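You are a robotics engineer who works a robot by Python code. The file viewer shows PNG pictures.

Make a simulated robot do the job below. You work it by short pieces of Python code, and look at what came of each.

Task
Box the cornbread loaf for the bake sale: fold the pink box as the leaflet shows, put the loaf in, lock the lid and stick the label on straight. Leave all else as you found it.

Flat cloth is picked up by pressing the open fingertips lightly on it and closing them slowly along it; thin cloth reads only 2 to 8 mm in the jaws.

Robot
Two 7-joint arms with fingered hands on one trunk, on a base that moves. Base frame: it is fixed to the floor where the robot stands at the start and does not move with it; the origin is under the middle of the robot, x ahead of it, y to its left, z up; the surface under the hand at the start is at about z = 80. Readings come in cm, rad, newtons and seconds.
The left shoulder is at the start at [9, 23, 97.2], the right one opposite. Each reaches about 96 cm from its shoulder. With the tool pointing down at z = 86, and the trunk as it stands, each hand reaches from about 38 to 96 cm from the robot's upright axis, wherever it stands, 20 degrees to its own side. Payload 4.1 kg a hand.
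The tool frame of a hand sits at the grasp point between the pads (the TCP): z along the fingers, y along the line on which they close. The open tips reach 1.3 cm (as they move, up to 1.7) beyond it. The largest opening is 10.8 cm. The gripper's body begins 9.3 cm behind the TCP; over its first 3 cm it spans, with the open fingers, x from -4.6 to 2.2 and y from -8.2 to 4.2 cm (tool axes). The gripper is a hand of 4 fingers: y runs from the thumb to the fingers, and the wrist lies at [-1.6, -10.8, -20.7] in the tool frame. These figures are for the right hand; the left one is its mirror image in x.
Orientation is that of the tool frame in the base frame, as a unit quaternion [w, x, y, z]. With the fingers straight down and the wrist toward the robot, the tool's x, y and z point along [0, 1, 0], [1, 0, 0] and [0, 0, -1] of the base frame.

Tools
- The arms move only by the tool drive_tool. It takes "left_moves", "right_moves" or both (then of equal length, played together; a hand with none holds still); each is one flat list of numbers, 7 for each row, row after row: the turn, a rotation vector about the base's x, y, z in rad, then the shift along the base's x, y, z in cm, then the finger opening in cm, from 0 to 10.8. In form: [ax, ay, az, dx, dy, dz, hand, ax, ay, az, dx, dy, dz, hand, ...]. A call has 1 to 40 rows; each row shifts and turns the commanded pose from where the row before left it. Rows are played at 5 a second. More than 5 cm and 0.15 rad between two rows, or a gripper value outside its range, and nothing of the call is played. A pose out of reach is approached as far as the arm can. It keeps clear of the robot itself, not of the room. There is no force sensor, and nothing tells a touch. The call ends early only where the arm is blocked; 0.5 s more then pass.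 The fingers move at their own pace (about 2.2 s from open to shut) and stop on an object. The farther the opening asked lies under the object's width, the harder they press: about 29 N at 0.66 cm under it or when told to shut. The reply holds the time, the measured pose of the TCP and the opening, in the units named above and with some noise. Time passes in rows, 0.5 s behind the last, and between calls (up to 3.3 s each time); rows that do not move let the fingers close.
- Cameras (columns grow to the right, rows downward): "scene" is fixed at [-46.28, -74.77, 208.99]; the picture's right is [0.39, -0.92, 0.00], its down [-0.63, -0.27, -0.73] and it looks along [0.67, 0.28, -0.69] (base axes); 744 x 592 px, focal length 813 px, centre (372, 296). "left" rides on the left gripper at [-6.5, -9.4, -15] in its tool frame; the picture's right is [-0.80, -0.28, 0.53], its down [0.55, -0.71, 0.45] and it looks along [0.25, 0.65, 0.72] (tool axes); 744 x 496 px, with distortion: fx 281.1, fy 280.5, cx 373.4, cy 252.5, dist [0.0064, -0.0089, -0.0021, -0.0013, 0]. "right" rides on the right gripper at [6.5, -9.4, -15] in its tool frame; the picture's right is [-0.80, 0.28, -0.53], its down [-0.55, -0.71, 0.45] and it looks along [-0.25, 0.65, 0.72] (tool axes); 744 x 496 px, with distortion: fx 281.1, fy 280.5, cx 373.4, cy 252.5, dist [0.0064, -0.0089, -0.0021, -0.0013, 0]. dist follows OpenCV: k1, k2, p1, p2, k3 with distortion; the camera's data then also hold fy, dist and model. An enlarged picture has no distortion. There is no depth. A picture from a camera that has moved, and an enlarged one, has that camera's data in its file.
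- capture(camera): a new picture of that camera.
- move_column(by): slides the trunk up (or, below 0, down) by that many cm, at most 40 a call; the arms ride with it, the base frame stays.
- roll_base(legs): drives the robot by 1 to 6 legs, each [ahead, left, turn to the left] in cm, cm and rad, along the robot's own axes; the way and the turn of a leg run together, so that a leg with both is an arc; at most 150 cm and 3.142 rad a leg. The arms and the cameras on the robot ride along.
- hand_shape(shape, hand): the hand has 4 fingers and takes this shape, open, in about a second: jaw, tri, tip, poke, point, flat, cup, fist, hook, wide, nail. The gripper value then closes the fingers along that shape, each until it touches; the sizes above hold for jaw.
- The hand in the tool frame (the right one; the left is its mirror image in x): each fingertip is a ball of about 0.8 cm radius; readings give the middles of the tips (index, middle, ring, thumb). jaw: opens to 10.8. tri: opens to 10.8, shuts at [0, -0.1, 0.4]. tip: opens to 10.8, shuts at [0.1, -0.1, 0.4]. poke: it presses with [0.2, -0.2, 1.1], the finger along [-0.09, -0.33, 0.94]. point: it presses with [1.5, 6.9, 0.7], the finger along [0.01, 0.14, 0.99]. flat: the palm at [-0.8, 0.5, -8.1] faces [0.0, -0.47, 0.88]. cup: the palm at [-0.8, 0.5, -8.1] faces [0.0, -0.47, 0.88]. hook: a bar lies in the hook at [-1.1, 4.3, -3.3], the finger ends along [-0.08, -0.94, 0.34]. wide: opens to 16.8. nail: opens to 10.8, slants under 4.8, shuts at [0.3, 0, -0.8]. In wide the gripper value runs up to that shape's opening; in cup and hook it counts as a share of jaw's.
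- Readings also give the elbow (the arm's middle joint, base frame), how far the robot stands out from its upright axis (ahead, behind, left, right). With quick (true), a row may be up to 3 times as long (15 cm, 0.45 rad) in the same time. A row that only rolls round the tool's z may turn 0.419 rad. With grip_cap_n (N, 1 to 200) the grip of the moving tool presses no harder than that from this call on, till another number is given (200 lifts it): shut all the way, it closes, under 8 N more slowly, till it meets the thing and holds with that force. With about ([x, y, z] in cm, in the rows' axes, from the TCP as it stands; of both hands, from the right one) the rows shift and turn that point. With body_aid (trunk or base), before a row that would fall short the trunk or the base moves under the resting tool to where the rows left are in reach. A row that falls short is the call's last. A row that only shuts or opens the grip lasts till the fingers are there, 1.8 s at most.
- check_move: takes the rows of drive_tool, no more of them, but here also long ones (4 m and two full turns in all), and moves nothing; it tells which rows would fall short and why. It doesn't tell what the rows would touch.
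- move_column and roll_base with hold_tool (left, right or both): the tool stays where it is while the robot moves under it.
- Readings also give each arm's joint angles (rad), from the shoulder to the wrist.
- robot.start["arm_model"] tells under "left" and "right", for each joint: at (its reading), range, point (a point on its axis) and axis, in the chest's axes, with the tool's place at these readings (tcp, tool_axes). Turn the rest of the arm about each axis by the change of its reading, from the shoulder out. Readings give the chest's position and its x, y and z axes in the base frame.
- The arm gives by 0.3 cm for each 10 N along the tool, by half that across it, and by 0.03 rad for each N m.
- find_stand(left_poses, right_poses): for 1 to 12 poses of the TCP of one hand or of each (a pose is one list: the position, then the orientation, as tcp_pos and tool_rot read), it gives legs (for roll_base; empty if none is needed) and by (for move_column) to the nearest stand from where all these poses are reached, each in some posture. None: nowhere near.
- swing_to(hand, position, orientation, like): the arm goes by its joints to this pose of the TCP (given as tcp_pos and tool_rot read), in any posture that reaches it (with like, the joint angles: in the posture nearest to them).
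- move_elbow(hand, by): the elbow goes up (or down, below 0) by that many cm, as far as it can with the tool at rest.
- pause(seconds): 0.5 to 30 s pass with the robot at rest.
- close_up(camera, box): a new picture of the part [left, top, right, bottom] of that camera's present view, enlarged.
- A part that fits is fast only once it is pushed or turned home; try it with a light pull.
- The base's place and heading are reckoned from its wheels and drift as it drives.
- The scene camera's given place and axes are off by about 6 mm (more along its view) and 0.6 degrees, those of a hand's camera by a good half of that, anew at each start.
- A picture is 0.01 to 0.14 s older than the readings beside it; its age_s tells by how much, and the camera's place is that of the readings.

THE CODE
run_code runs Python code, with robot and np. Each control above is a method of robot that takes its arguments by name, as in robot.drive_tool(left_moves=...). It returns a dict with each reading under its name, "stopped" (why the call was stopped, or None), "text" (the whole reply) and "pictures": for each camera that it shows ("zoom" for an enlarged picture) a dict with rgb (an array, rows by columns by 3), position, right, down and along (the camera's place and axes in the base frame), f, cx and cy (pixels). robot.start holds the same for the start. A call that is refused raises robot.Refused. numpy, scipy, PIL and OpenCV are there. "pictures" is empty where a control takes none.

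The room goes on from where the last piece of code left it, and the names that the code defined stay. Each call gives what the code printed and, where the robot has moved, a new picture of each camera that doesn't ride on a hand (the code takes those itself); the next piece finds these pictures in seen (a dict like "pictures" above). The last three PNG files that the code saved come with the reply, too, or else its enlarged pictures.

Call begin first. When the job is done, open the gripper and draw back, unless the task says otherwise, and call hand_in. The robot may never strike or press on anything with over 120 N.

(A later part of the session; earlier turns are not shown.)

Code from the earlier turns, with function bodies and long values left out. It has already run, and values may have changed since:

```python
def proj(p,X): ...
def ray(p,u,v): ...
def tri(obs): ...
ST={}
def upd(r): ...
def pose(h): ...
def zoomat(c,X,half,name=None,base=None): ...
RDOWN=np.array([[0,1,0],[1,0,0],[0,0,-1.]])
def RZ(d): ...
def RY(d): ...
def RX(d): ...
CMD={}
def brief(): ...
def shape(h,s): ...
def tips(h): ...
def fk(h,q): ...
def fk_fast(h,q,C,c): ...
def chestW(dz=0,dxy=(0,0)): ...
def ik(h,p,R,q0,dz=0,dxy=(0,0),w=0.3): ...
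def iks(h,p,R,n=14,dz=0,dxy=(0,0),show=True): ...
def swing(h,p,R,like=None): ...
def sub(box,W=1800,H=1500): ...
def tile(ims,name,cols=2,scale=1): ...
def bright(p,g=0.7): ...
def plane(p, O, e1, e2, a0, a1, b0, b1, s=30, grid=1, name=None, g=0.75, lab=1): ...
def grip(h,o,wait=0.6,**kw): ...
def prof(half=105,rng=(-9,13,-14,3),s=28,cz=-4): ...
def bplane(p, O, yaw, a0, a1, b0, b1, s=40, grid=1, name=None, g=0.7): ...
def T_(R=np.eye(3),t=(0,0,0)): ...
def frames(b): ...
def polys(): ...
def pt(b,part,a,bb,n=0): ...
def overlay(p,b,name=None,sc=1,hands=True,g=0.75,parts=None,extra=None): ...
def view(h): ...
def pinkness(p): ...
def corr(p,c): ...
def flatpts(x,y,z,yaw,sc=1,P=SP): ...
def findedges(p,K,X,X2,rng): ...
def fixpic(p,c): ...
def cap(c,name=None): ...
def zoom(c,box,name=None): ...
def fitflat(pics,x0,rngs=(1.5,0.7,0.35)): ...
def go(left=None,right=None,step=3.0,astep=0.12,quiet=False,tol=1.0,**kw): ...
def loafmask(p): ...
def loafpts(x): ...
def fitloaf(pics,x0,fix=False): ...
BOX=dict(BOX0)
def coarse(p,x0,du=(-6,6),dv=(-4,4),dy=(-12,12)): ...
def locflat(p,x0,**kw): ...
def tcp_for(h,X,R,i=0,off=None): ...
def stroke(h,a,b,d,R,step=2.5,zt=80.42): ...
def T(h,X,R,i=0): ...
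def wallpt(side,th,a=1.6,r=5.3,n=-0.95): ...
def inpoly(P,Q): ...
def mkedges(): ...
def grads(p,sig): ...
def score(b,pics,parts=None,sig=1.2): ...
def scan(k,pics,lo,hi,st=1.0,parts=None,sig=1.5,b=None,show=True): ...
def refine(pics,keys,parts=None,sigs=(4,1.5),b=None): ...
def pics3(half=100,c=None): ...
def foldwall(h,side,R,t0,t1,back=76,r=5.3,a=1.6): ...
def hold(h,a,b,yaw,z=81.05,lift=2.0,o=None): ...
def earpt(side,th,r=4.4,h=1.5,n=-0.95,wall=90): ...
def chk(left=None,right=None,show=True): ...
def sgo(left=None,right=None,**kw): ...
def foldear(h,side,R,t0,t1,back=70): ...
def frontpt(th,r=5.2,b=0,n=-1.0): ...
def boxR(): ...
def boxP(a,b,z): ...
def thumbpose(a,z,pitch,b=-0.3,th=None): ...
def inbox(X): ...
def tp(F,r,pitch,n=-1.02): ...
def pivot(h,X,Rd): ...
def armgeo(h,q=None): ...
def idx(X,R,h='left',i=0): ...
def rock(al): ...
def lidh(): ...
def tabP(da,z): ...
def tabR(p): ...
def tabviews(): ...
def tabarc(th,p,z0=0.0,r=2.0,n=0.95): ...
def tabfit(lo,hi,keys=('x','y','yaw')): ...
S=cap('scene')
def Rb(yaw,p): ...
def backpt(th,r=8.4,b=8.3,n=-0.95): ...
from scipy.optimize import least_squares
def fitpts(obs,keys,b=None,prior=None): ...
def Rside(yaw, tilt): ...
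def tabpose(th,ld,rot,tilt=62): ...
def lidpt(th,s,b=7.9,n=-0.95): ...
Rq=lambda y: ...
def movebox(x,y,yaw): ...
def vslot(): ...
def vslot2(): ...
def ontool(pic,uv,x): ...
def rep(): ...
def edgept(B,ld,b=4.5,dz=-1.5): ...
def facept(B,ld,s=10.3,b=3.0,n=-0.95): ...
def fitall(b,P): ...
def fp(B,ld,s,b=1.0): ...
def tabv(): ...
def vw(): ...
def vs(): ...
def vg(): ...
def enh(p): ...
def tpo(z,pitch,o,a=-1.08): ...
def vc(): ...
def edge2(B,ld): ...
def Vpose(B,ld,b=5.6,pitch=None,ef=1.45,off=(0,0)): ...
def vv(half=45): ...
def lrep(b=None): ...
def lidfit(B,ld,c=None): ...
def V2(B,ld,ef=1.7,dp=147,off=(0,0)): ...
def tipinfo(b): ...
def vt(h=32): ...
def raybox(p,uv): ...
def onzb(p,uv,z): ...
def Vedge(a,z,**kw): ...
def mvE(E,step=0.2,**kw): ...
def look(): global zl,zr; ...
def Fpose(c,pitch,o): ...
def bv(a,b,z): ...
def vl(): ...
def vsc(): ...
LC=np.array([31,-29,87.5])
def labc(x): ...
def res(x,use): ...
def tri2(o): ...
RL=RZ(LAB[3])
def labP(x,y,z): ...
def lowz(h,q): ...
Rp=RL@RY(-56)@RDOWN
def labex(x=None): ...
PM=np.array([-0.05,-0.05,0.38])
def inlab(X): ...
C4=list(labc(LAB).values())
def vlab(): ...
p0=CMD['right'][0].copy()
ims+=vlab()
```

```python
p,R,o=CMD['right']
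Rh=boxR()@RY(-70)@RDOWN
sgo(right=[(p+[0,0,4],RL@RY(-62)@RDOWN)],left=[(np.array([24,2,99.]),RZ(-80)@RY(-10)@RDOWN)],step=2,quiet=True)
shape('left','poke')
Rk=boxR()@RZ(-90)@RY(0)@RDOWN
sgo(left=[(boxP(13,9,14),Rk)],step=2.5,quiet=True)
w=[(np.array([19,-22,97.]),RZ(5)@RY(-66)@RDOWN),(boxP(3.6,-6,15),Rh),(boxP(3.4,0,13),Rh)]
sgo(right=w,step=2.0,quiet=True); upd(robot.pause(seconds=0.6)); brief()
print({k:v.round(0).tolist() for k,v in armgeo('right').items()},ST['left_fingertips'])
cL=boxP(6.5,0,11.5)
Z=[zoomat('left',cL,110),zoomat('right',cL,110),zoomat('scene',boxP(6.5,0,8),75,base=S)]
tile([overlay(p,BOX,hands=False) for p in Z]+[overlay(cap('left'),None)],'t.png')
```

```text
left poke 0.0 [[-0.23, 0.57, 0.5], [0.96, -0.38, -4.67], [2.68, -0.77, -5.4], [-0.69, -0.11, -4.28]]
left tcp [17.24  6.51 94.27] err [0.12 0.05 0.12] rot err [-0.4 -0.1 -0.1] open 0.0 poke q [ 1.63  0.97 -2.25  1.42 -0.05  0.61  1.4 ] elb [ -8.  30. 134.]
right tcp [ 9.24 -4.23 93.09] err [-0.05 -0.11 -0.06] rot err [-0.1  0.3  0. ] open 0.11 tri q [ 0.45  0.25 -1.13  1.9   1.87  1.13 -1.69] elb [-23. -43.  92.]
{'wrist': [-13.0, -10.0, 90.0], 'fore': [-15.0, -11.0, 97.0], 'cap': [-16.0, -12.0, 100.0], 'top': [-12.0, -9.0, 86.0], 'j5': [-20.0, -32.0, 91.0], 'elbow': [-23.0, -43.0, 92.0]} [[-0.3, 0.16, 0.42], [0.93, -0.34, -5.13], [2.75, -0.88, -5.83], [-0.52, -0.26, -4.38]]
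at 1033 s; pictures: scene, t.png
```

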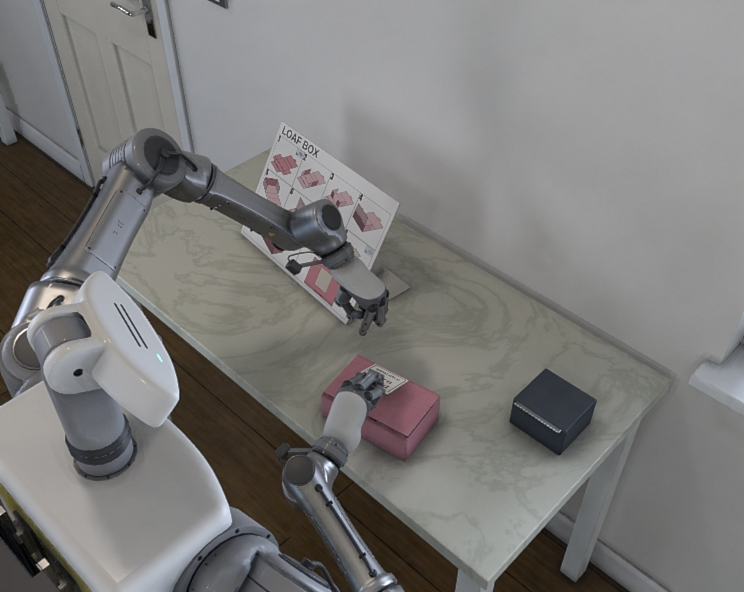

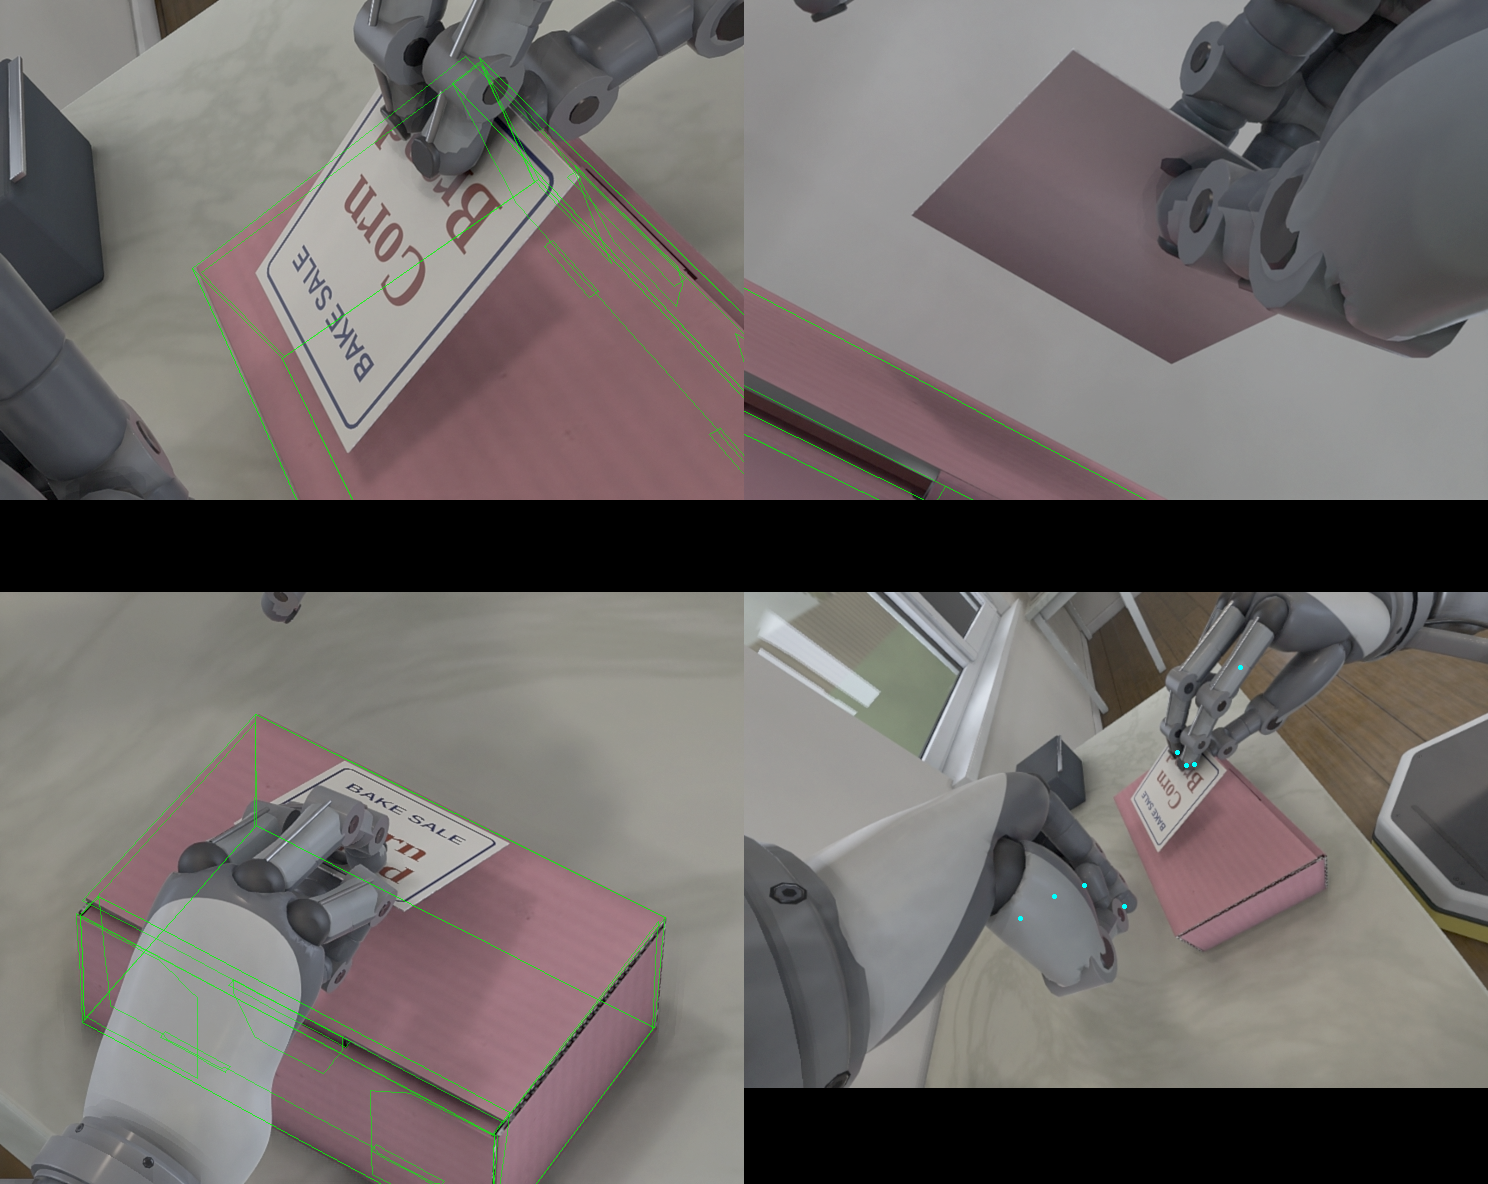

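```python
LL,LW=8.37,7.5
LOC=dict(BL=(LL/2,LW/2,0),BR=(LL/2,-LW/2,0),FR=(-LL/2,-LW/2,0),FL=(-LL/2,LW/2,0))
def lab6(x):  # box frame: centre a,b,z, yaw, tilt (back edge down), roll
    R=RZ(x[3])@RY(x[4])@RX(x[5]); return {k:np.array(x[:3])+R@np.array(v) for k,v in LOC.items()},R
def fitlab(O,x0=(6.5,0,11.5,0,22,0)):
    def f(x):
        C,_=lab6(x); r=[]
        for p,o in O:
            for k,uv in o.items():
                X=boxP(*C[k]); r+=list((proj(p,X)-uv)*np.linalg.norm(X-p['position'])/p['f'])
        return np.array(r)
    s=least_squares(f,x0); print('label',s.x.round(2),'res',np.abs(s.fun).max().round(2),{k:v.round(2).tolist() for k,v in lab6(s.x)[0].items()}); return s.x
O=[(Z[0],dict(BR=(256,273),BL=(348,451),FL=(580,177))),(Z[1],dict(FL=(330,50),BL=(168,214),BR=(427,363))),(Z[2],dict(BL=(345,169),BR=(510,252),FR=(404,319)))]
x=fitlab(O); 
for o in O: fitlab([o],x)
fitlab(O[:2],x); fitlab(O[1:],x)
print(inbox(tips('right')).round(2).tolist())
zc=[zoomat('scene',boxP(a,b,7),12,base=S) for a,b in((12.4,9.6),(12.4,-9.6),(0.5,-9.6),(0.5,9.6))]
tile([overlay(p,None,hands=False,extra=[boxP(a,b,z) for a,b,z in((12.5,9.62,6.93),(12.5,-9.62,6.93),(0.5,-9.62,7.15),(0.5,9.62,7.15))]) for p in zc],'t.png')
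```

```text
label [ 6.06 -0.02 11.82  0.09 24.72 -0.07] res 0.21 {'BL': [9.85, 3.74, 10.06], 'BR': [9.87, -3.76, 10.07], 'FR': [2.26, -3.78, 13.57], 'FL': [2.25, 3.72, 13.56]}
label [ 5.99  0.12 11.85 -0.08 24.97 -0.15] res 0.0 {'BL': [9.78, 3.87, 10.08], 'BR': [9.78, -3.63, 10.09], 'FR': [2.19, -3.62, 13.63], 'FL': [2.19, 3.88, 13.61]}
label [ 6.    0.08 11.87 -0.29 24.65 -0.  ] res 0.0 {'BL': [9.83, 3.81, 10.13], 'BR': [9.79, -3.69, 10.13], 'FR': [2.18, -3.65, 13.62], 'FL': [2.22, 3.85, 13.62]}
label [ 4.82 -0.98 13.65 -0.08 25.65  0.33] res 0.0 {'BL': [8.6, 2.77, 11.86], 'BR': [8.57, -4.73, 11.82], 'FR': [1.03, -4.72, 15.44], 'FL': [1.06, 2.78, 15.48]}
label [ 5.97  0.1  11.86 -0.14 24.71 -0.04] res 0.04 {'BL': [9.78, 3.84, 10.1], 'BR': [9.77, -3.66, 10.11], 'FR': [2.16, -3.64, 13.61], 'FL': [2.18, 3.86, 13.6]}
label [ 6.18 -0.06 11.84 -0.12 24.93  0.42] res 0.12 {'BL': [10.0, 3.69, 10.11], 'BR': [9.96, -3.81, 10.06], 'FR': [2.37, -3.8, 13.58], 'FL': [2.41, 3.7, 13.63]}
[[4.0, 0.83, 13.44], [3.84, -1.09, 13.47], [-3.37, -2.86, 14.93], [3.31, 0.13, 12.33]]
at 1033 s; pictures: t.png
```

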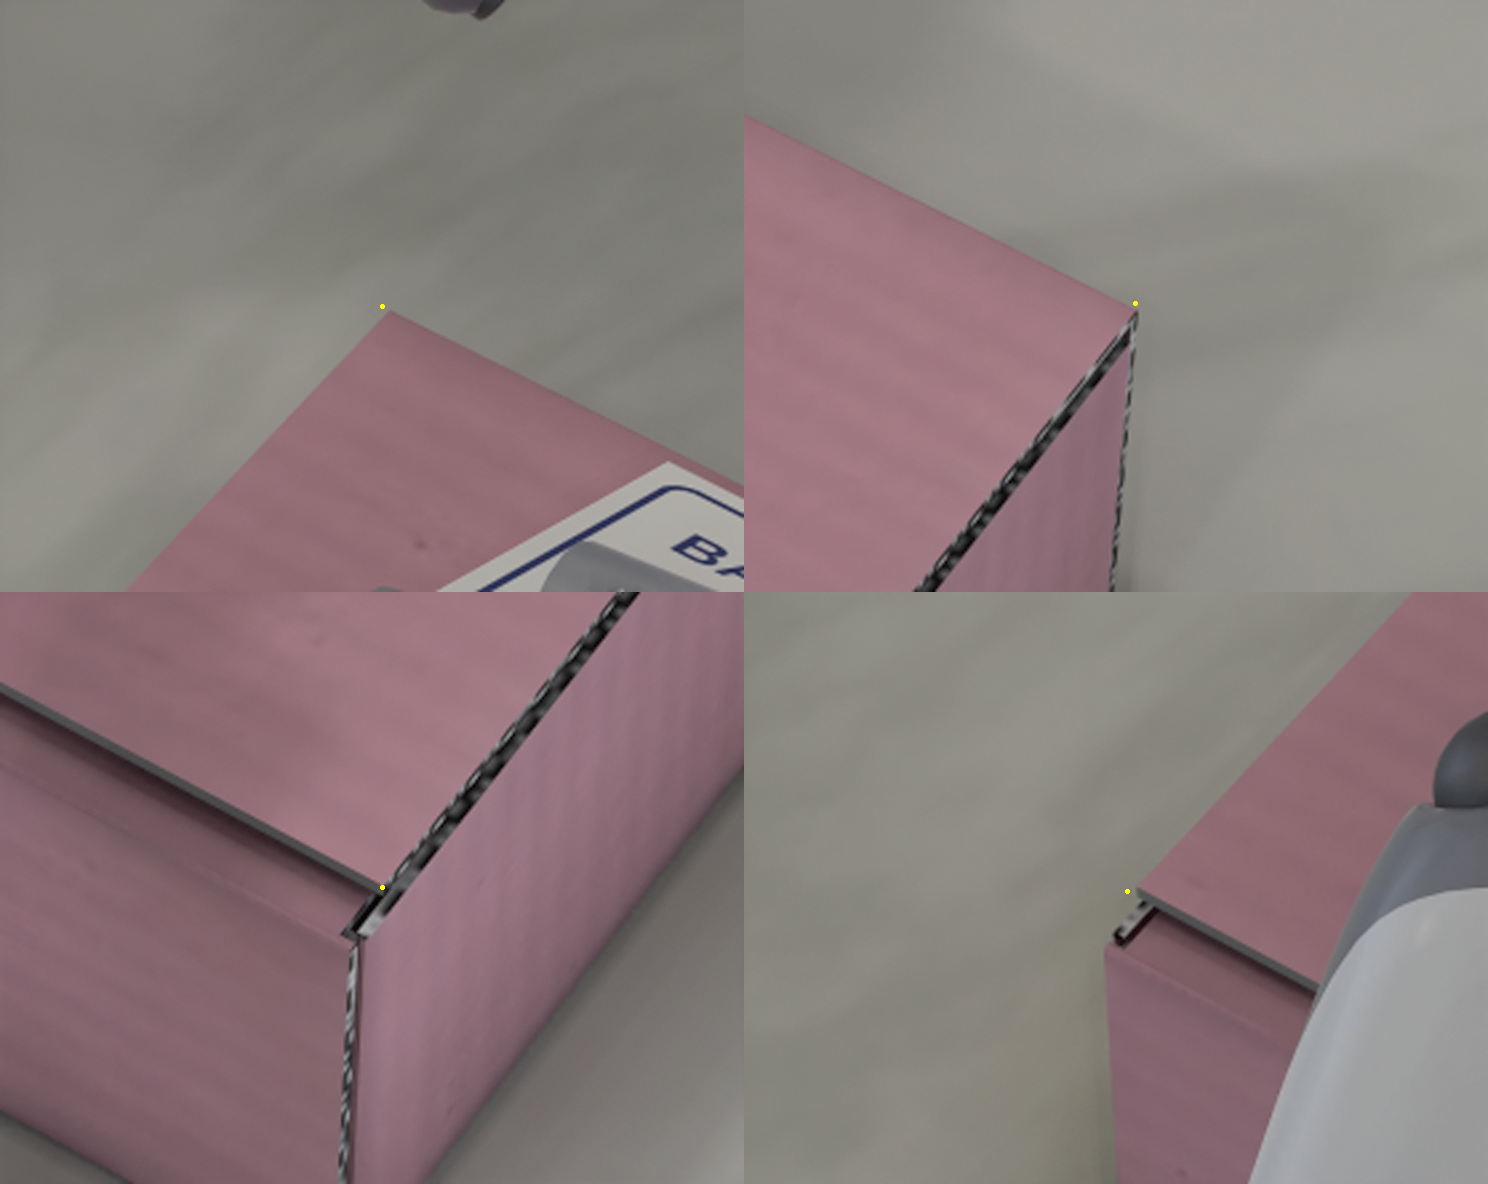

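```python
xl=fitlab(O[:2],x)
C,Rlab=lab6(xl); pr,Rr=pose('right')
BE=(boxP(*((C['BL']+C['BR'])/2))-pr)@Rr; RLH=Rr.T@boxR()@Rlab     # back-edge middle and label axes in the tool frame
print(BE.round(2))
def Lpose(a,b,z,tilt,yaw=0):
    R=boxR()@RZ(yaw)@RY(tilt)@RLH.T; return (boxP(a,b,z)-R@BE,R)
sgo(right=[Lpose(10.55,0,8.5,22.5),Lpose(10.55,0,7.65,22.5)],left=[(boxP(13,7.5,12.5),Rk),(boxP(13.5,6.5,11.5),Rk)],step=0.6,quiet=True); upd(robot.pause(seconds=0.5))
print({k:v.round(0).tolist() for k,v in armgeo('right').items()}, inbox(tips('right')).round(2).tolist())
def labviews():
    global Z
    Z=[zoomat('left',boxP(7,1,7.5),135),zoomat('right',boxP(6.5,0,8),110),zoomat('scene',boxP(6.5,0,7),72,base=S)]
    pr,Rr=pose('right'); ex=[pr+Rr@(BE+RLH@(np.array(v)-[LL/2,0,0])) for v in LOC.values()]+[boxP(a,b,z) for a,b,z in((12.5,9.62,6.93),(12.5,-9.62,6.93),(0.5,-9.62,7.15),(0.5,9.62,7.15))]
    return [overlay(p,None,hands=False,extra=ex) for p in Z]
tile(labviews(),'t.png')
```

```text
label [ 5.97  0.1  11.86 -0.14 24.71 -0.04] res 0.04 {'BL': [9.78, 3.84, 10.1], 'BR': [9.77, -3.66, 10.11], 'FR': [2.16, -3.64, 13.61], 'FL': [2.18, 3.86, 13.6]}
[ 0.19 -0.42  7.03]
{'wrist': [-13.0, -10.0, 87.0], 'fore': [-15.0, -10.0, 93.0], 'cap': [-16.0, -10.0, 97.0], 'top': [-11.0, -10.0, 82.0], 'j5': [-20.0, -32.0, 90.0], 'elbow': [-24.0, -42.0, 92.0]} [[4.62, 0.79, 10.71], [4.46, -1.13, 10.73], [-2.8, -2.91, 11.92], [3.9, 0.06, 9.55]]
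at 1036 s; pictures: scene, t.png
```

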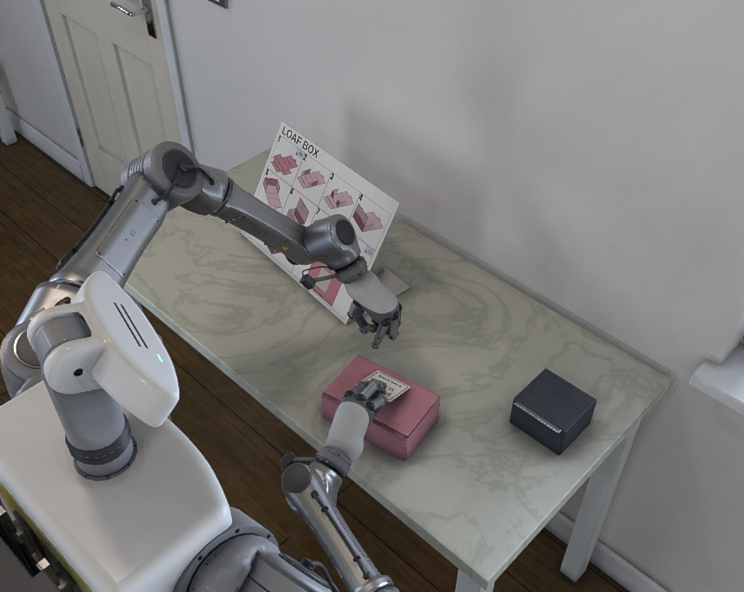

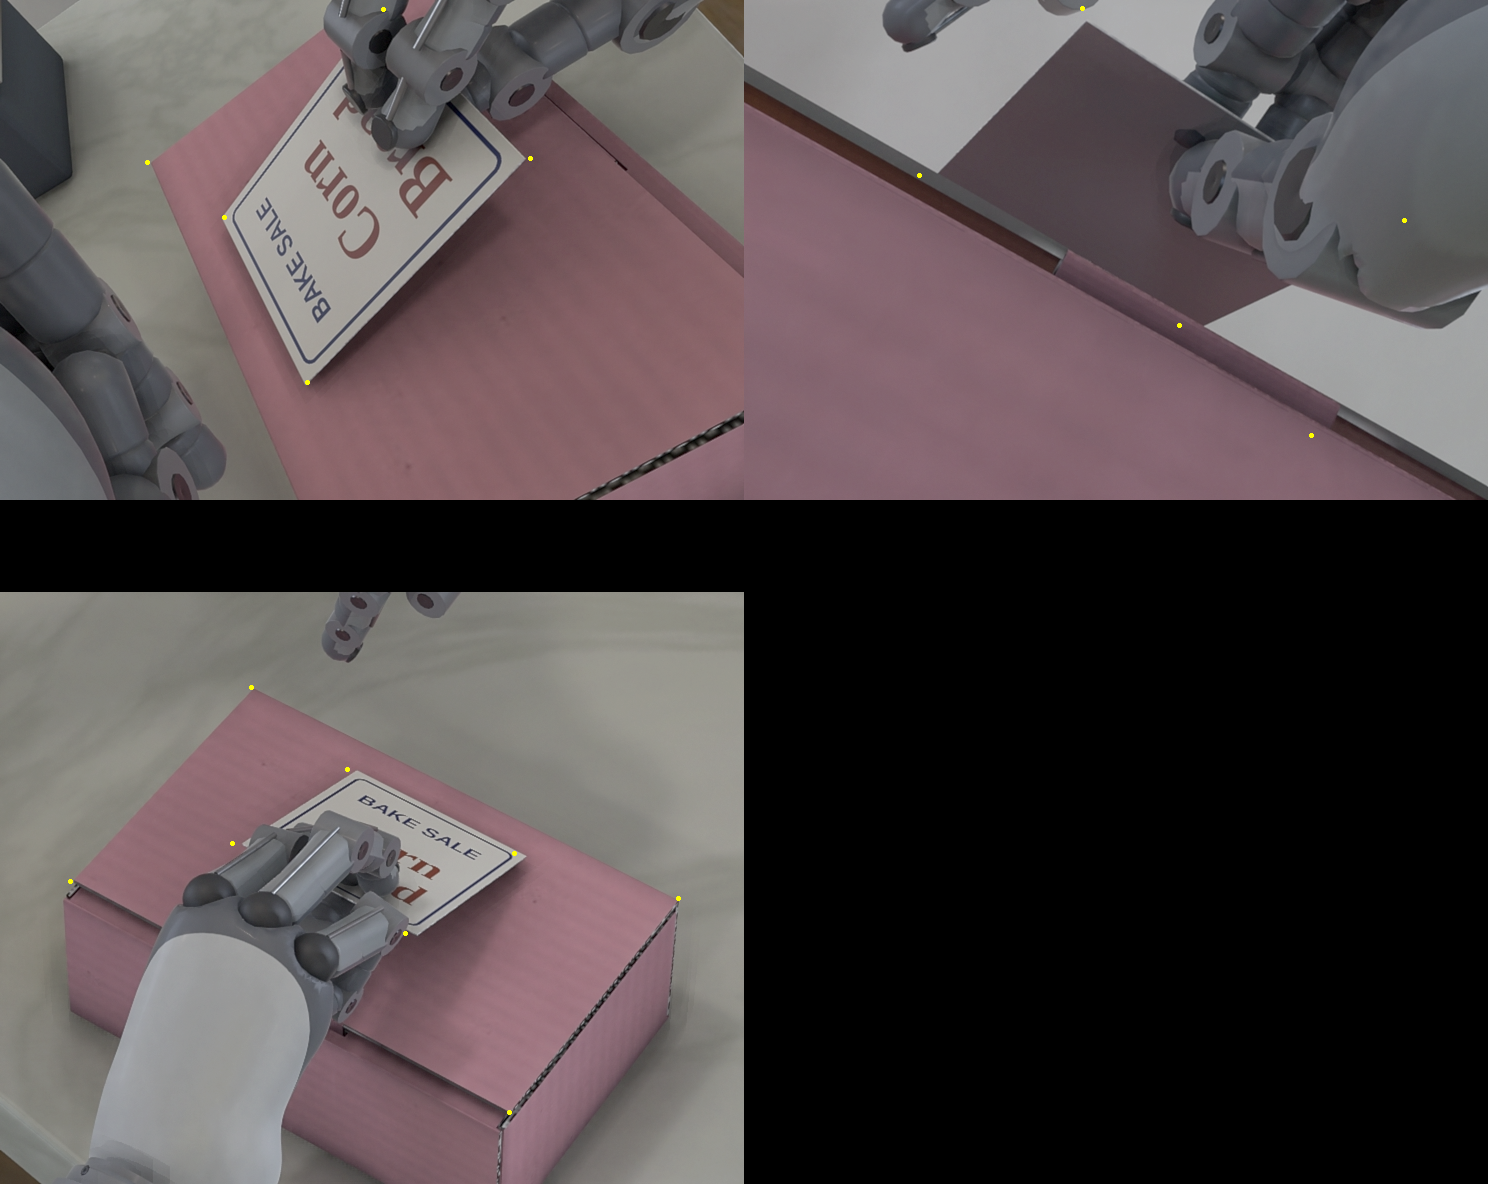

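```python
LID=dict(BL=(12.47,9.62,6.93),BR=(12.47,-9.62,6.93),FR=(0.53,-9.62,7.16),FL=(0.53,9.62,7.16),TL=(0.5,2.5,7.16),TR=(0.5,-2.5,7.16))
def joint(OB,x0):
    # OB: list of (pic, label obs, lid obs); a key 'A-B' means a point on the edge from A to B
    def f(y):
        C,_=lab6(y[:6]); r=[]
        for i,(p,ol,od) in enumerate(OB):
            t=y[6+4*i:9+4*i]; w=y[9+4*i]
            W=lambda X:boxP(*(RZ(w)@(np.array(X)-[6.5,0,7])+[6.5,0,7]+t))
            for D,o in((C,ol),(LID,od)):
                for k,uv in o:
                    if '-' in k:
                        A,B_=[W(D[j]) for j in k.split('-')]; n=np.cross(A-p['position'],B_-p['position']); n/=np.linalg.norm(n)
                        r.append(n@ray(p,*uv)*np.linalg.norm((A+B_)/2-p['position']))
                    else:
                        X=W(D[k]); r+=list((proj(p,X)-uv)*np.linalg.norm(X-p['position'])/p['f'])
            r+=list(t*0.15)+[w*0.05]
        return np.array(r)
    s=least_squares(f,np.r_[x0,np.zeros(4*len(OB))]); x=s.x[:6]
    print('label',x.round(2),'res',np.abs(s.fun).max().round(2),{k:v.round(2).tolist() for k,v in lab6(x)[0].items()}); print(s.x[6:].reshape(-1,4).round(2)); return x
OB=[(Z[0],[('BR',(223,217)),('BL',(307,384)),('FL',(527,158))],[('BR',(152,163)),('BL-BR',(298,499)),('BL-FL',(574,499)),('BL-FL',(743,410)),('BR-FR',(325,30))]),
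(Z[1],[('FL',(342,22)),('FL-BL',(194,171)),('FR-BR',(461,325)),('FR-BR',(549,284)),('FL-FR',(520,133))],[('TL',(323,250)),('TR',(596,404)),('FL-FR',(0,67))]),
(Z[2],[('BL',(357,178)),('BR',(526,264)),('FR',(417,343)),('FL',(242,253))],[('BL',(254,97)),('BR',(678,309)),('FR',(510,519)),('FL',(75,288))])]
x=joint(OB,[6.7,0,9.2,0,22,0]); joint(OB[::2],x); joint(OB[1:],x); print(inbox(pose('right')[0]+pose('right')[1]@BE).round(2))
```

```text
label [ 6.79 -0.2   9.19  0.3  22.58  0.23] res 0.06 {'BL': [10.64, 3.57, 7.59], 'BR': [10.67, -3.93, 7.57], 'FR': [2.94, -3.97, 10.78], 'FL': [2.91, 3.53, 10.81]}
[[-0.09  0.17 -0.07 -0.17]
 [-0.02  0.06 -0.08 -0.65]
 [ 0.18  0.03 -0.23 -0.28]]
label [ 6.79 -0.2   9.19  0.35 22.53  0.25] res 0.06 {'BL': [10.64, 3.57, 7.6], 'BR': [10.67, -3.93, 7.57], 'FR': [2.94, -3.97, 10.78], 'FL': [2.91, 3.53, 10.81]}
[[-0.09  0.17 -0.07 -0.18]
 [ 0.18  0.03 -0.24 -0.29]]
label [ 6.8  -0.21  9.18  0.32 22.66  0.47] res 0.05 {'BL': [10.65, 3.56, 7.6], 'BR': [10.67, -3.94, 7.54], 'FR': [2.95, -3.98, 10.77], 'FL': [2.93, 3.52, 10.82]}
[[-0.01  0.06 -0.08 -0.57]
 [ 0.18  0.03 -0.23 -0.26]]
[10.52  0.07  7.6 ]
at 1036 s; pictures: none, as the robot has not moved
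```

```python
TK=np.array(ST['left_fingertips'][0]); print(TK)
def Kpose(a,b,z): return (boxP(a,b,z)-Rk@TK,Rk)
sgo(right=[Lpose(10.58,0.19,7.5,22.5,-0.3)],left=[Kpose(11.5,2.5,10.8)],step=1.0,quiet=True)
sgo(right=[Lpose(10.58,0.19,7.08,22.5,-0.3)],left=[Kpose(10.25,0.2,9.3)],step=0.5,quiet=True); upd(robot.pause(seconds=0.5))
print(inbox(pose('right')[0]+pose('right')[1]@BE).round(2),inbox(tips('left')[0]).round(2))
ims=labviews()
zb=zoomat('left',boxP(10.3,2,7.3),50)
tile(ims+[overlay(zb,None,hands=False)],'t.png')
```

```text
[-0.3   0.16  0.42]
[10.49  0.24  6.99] [10.47 -0.05  9.26]
at 1040 s; pictures: scene, t.png
```

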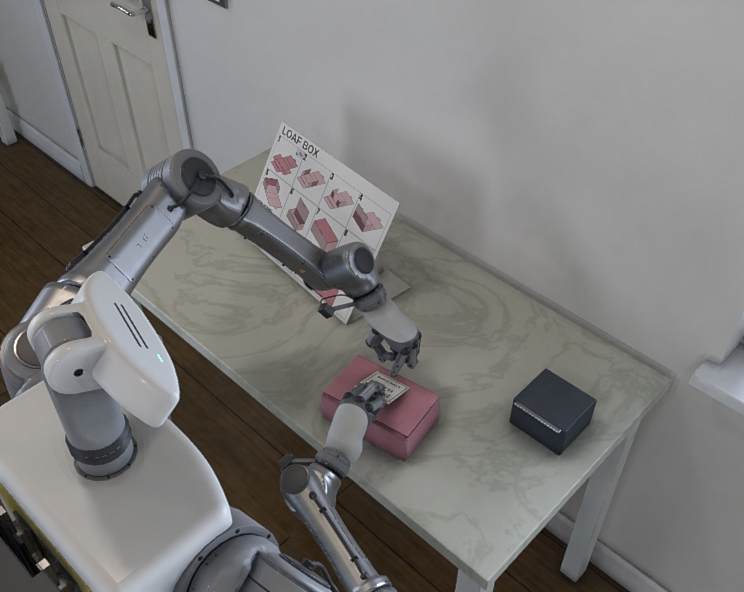

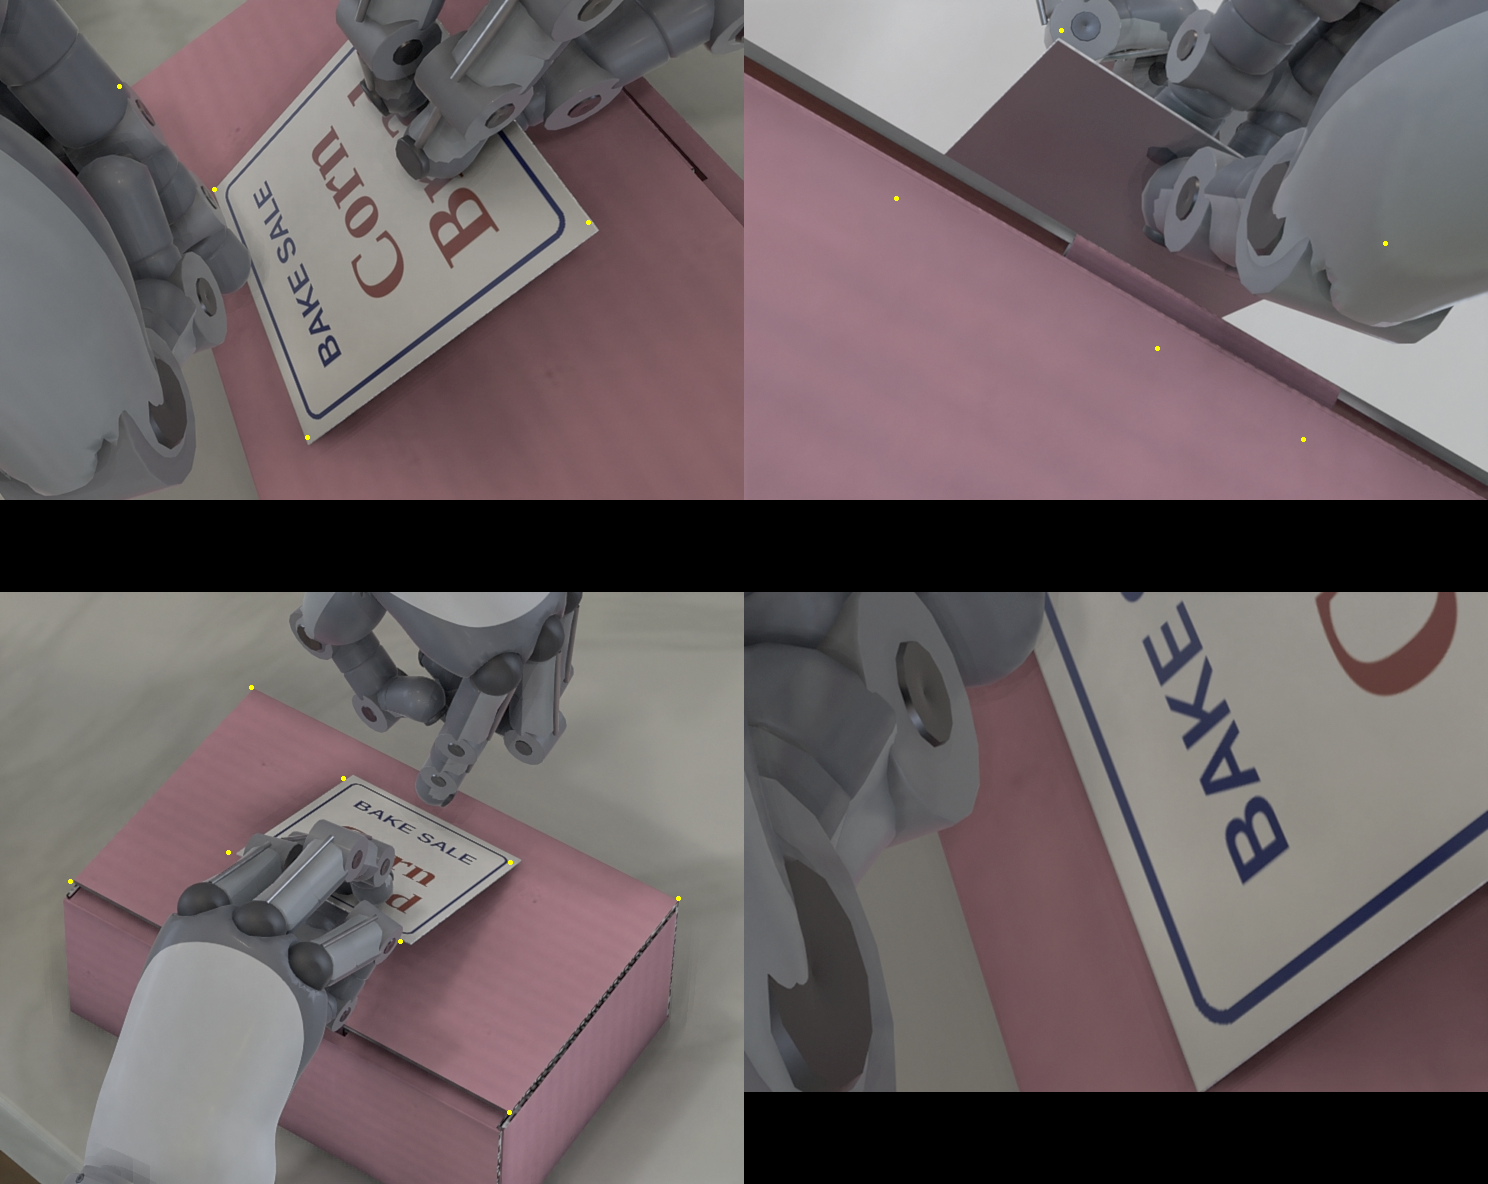

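```python
OB=[(Z[0],[('BR',(217,189)),('BL',(308,444)),('FL',(598,230))],[('BL-BR',(258,499)),('BL-BR',(214,352)),('BR-FR',(135,88)),('BR-FR',(250,0))]),
(Z[1],[('FL',(314,39)),('FL-BL',(203,152)),('FR-BR',(478,317)),('FR-BR',(521,299)),('FL-FR',(498,155))],[('TL',(332,237)),('TR',(595,389)),('FL-FR',(0,40))]),
(Z[2],[('BL',(352,183)),('BR',(521,268)),('FR',(411,351)),('FL',(237,261))],[('BL',(254,97)),('BR',(678,309)),('FR',(510,519)),('FL',(75,288))])]
x=joint(OB,[6.7,0,8.6,0,22,0])
print(tri([(Z[0],*proj(Z[0],tips('left')[0])),(Z[2],436,194)]), tips('left')[0], inbox(tri([(Z[0],*proj(Z[0],tips('left')[0])),(Z[2],436,194)])[0]))
```

```text
label [ 6.81  0.02  8.66  0.08 21.45  0.29] res 0.07 {'BL': [10.71, 3.78, 7.14], 'BR': [10.71, -3.72, 7.11], 'FR': [2.92, -3.74, 10.17], 'FL': [2.92, 3.76, 10.21]}
[[-0.24  0.36 -0.11 -0.46]
 [ 0.19  0.08  0.01 -0.45]
 [ 0.19  0.04 -0.25 -0.22]]
(array([16.32646838, -2.96464482, 89.28677621]), [np.float64(0.0), np.float64(0.0)]) [16.25787436 -2.89863097 89.41079578] [10.52637189 -0.12736947  9.13677621]
at 1040 s; pictures: none, as the robot has not moved
```

```python
sgo(right=[Lpose(10.58,0.19,6.98,22.5,-0.3)],left=[Kpose(9.65,0.55,8.7)],step=0.4,quiet=True)
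def vk(): return [overlay(zoomat('left',boxP(9.5,1.5,7.5),62),None,hands=False),overlay(zoomat('scene',boxP(9.5,0,7.5),28,base=S),None,hands=False)]
ims=[]
for z in(8.3,8.0):
    sgo(left=[Kpose(9.65,0.55,z)],step=0.12,quiet=True); print(inbox(tips('left')[0]).round(2),ST['left_fingertips'][0],((pose('left')[0]-CMD['left'][0])@boxR()).round(2))
    ims+=vk()
tile(ims,'t.png')
```

```text
[9.73 0.45 8.26] [-0.3, 0.16, 0.42] [ 0.08 -0.09 -0.04]
[9.81 0.82 8.34] [-0.37, -0.16, 0.34] [ 0.23 -0.05  0.26]
at 1044 s; pictures: scene, t.png
```

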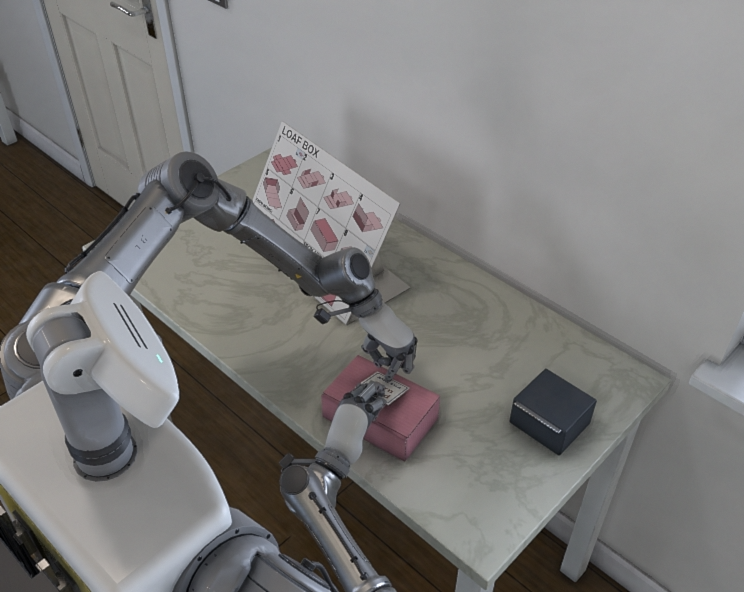

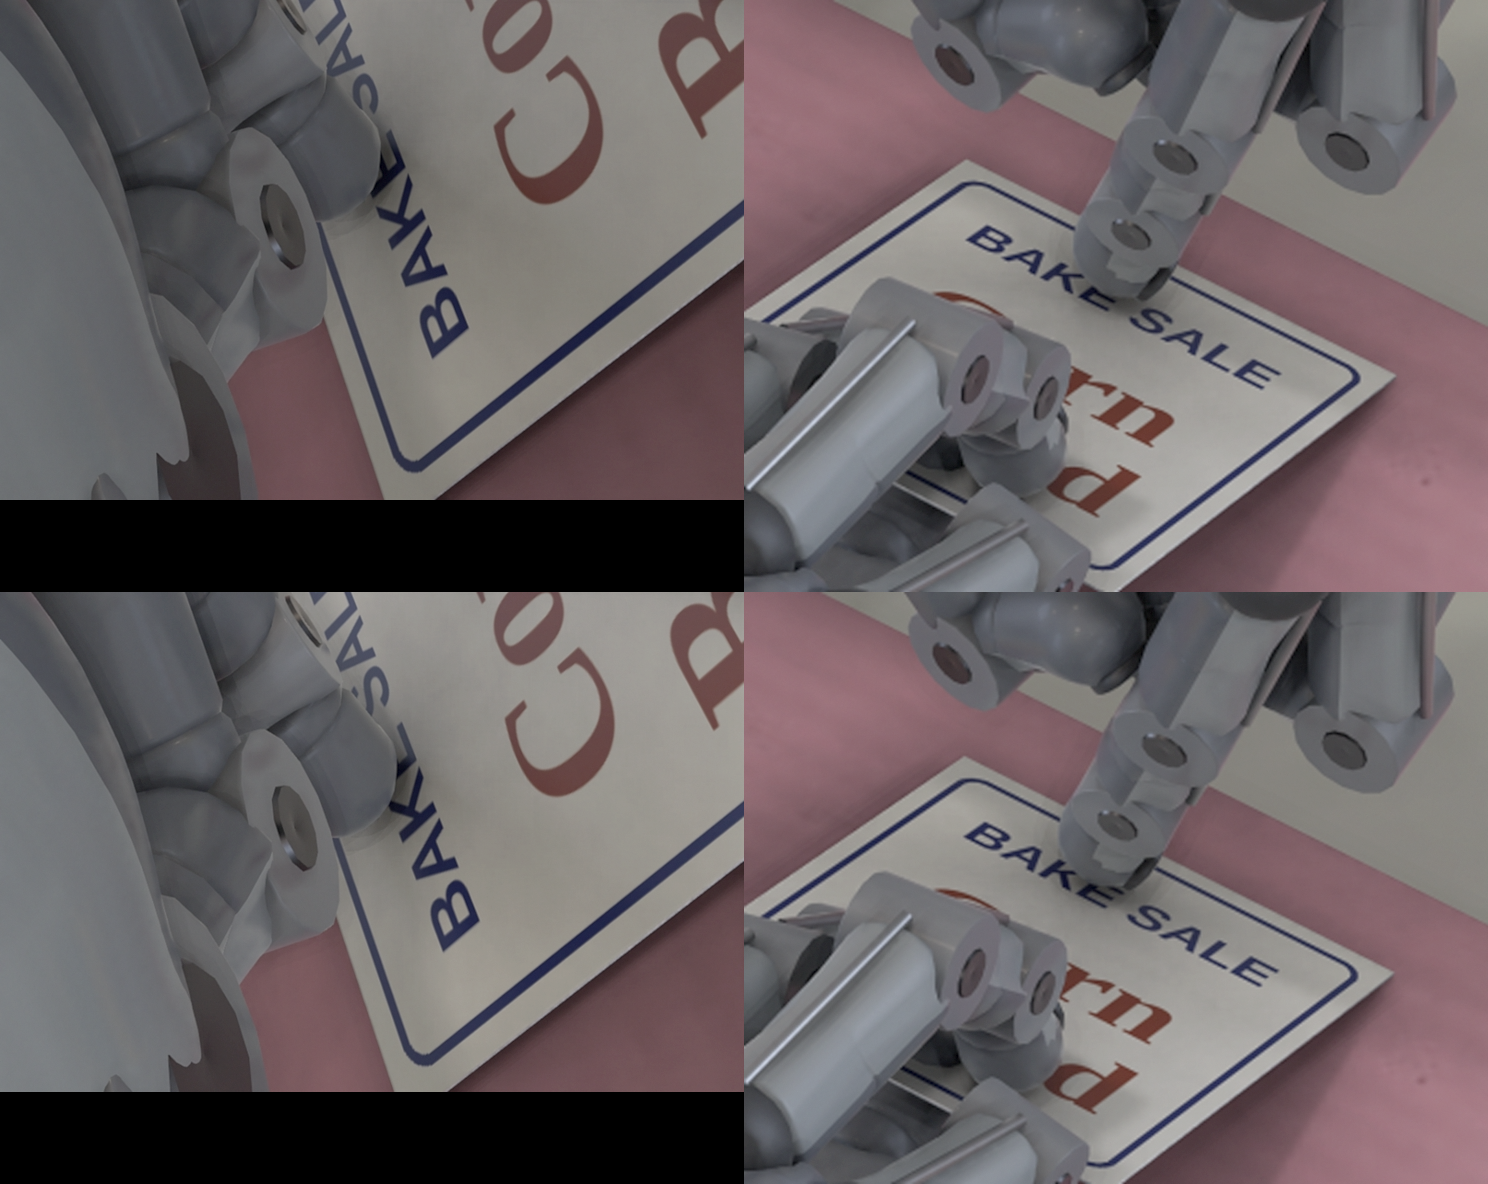

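```python
p,R,o=CMD['right']
sgo(right=[(p,R,0.6),(p+R@[0,0.2,0],R,1.2),(p+R@[0,0.4,0],R,1.2)],quiet=True); upd(robot.pause(seconds=0.6))
print(ST['right_opening'],inbox(tips('right')).round(2).tolist(),inbox(tips('left')[0]).round(2))
def vk2(): return [overlay(zoomat('left',boxP(6.5,1.5,7.5),120),None,hands=False),overlay(zoomat('scene',boxP(6.5,0,7),45,base=S),None,hands=False,extra=[boxP(6.5+0.19+sa*LL/2,0.04+sb*LW/2,7.05-0.25) for sa in(-1,1) for sb in(-1,1)])]
ims=vk2()
p,R,o=CMD['right']
sgo(right=[(p+bv(-0.9,0,0.15),R)],step=0.15,quiet=True)
print(inbox(tips('right')).round(2).tolist(),inbox(tips('left')[0]).round(2))
tile(ims+vk2(),'t.png')
```

```text
1.04 [[4.82, 0.97, 10.85], [4.7, -0.84, 10.89], [-2.74, -2.71, 11.58], [3.95, 0.25, 8.68]] [9.82 0.53 8.18]
[[4.02, 0.96, 10.84], [3.9, -0.85, 10.88], [-3.54, -2.71, 11.57], [3.15, 0.24, 8.67]] [9.87 0.34 8.3 ]
at 1048 s; pictures: scene, t.png
```

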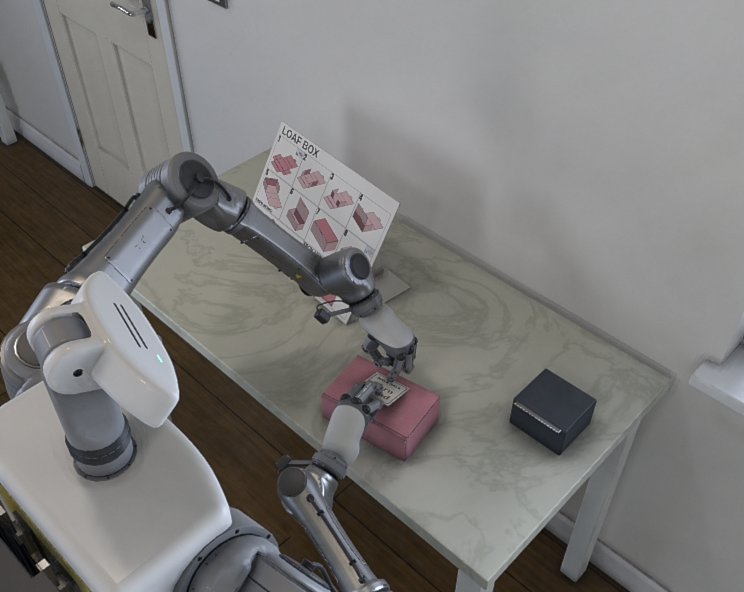

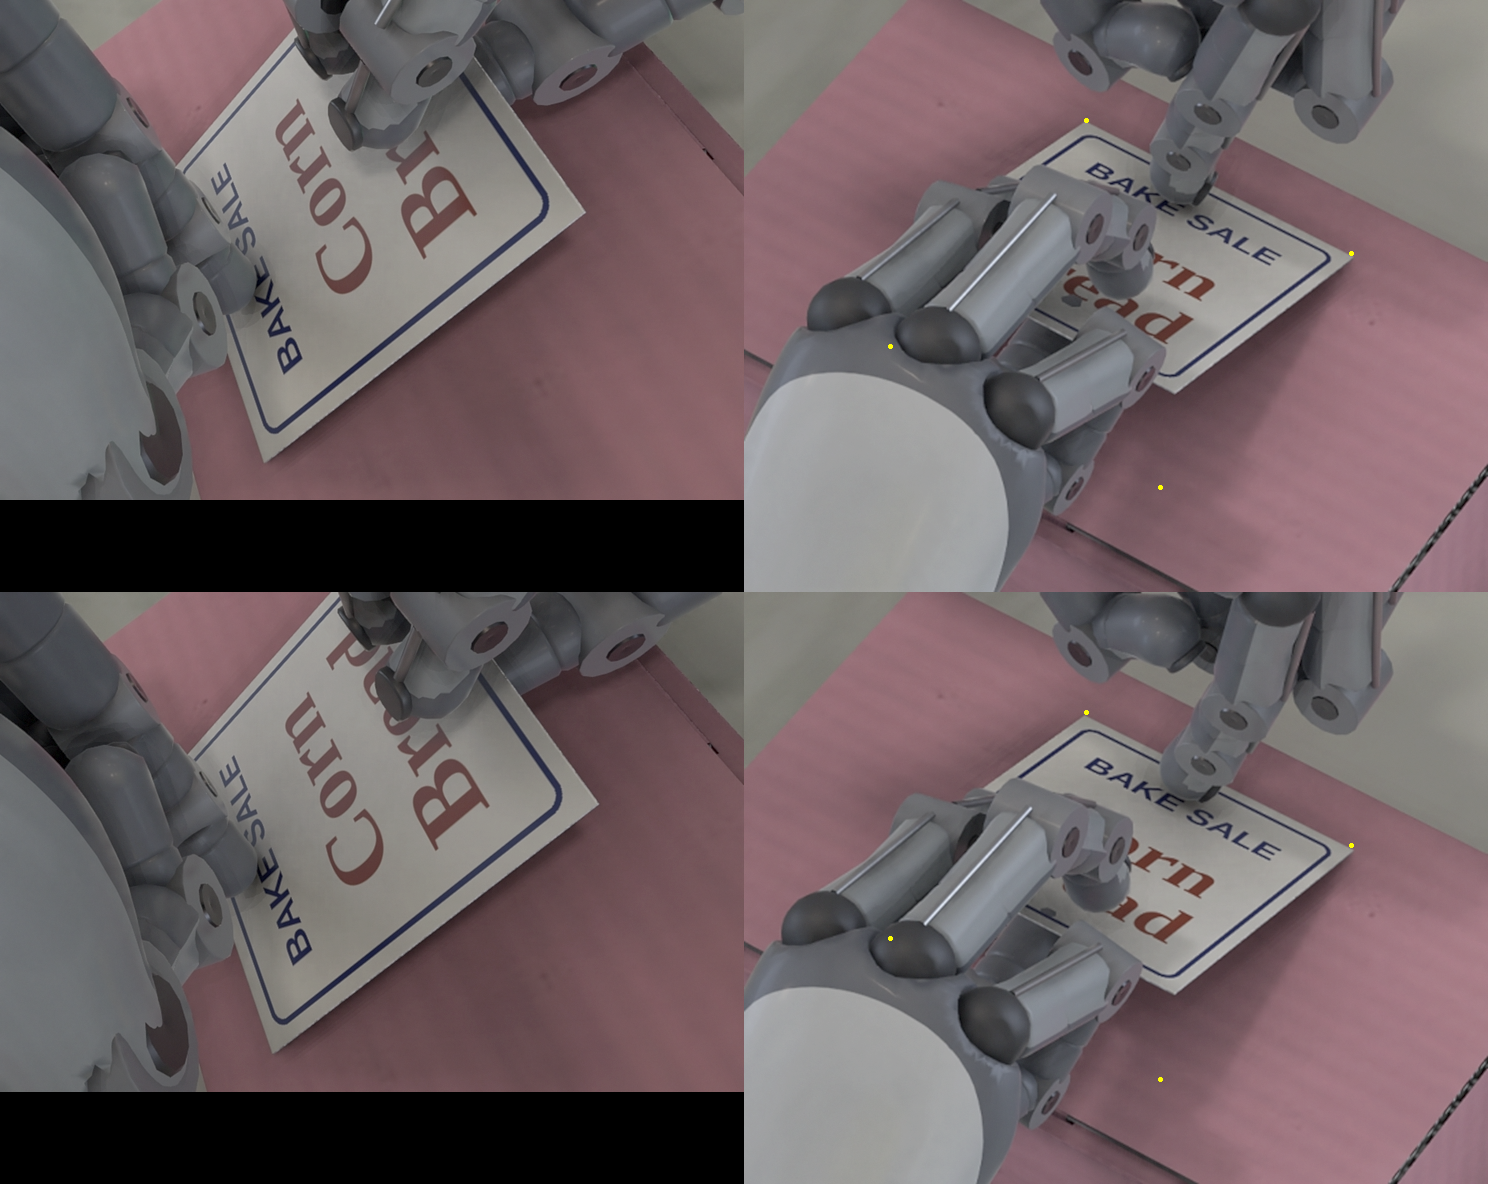

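```python
p,R,o=CMD['right']
sgo(right=[(p+bv(-0.9,0,0.0),R)],step=0.12,quiet=True)
print(inbox(tips('right')).round(2).tolist(),inbox(tips('left')[0]).round(2))
ims=vk2()
sgo(right=[(p+bv(-1.9,0,0.0),R)],step=0.12,quiet=True); upd(robot.pause(seconds=0.5))
print(inbox(tips('right')).round(2).tolist(),inbox(tips('left')[0]).round(2))
tile(ims+vk2(),'t.png')
```

```text
[[2.93, 0.82, 11.19], [2.97, -0.93, 11.15], [-3.82, -2.83, 11.27], [1.91, -0.06, 8.68]] [9.67 0.82 8.07]
[[2.12, 0.8, 11.22], [2.12, -0.99, 11.15], [-4.55, -2.87, 11.24], [1.18, -0.09, 8.54]] [9.62 0.89 8.11]
at 1053 s; pictures: scene, t.png
```

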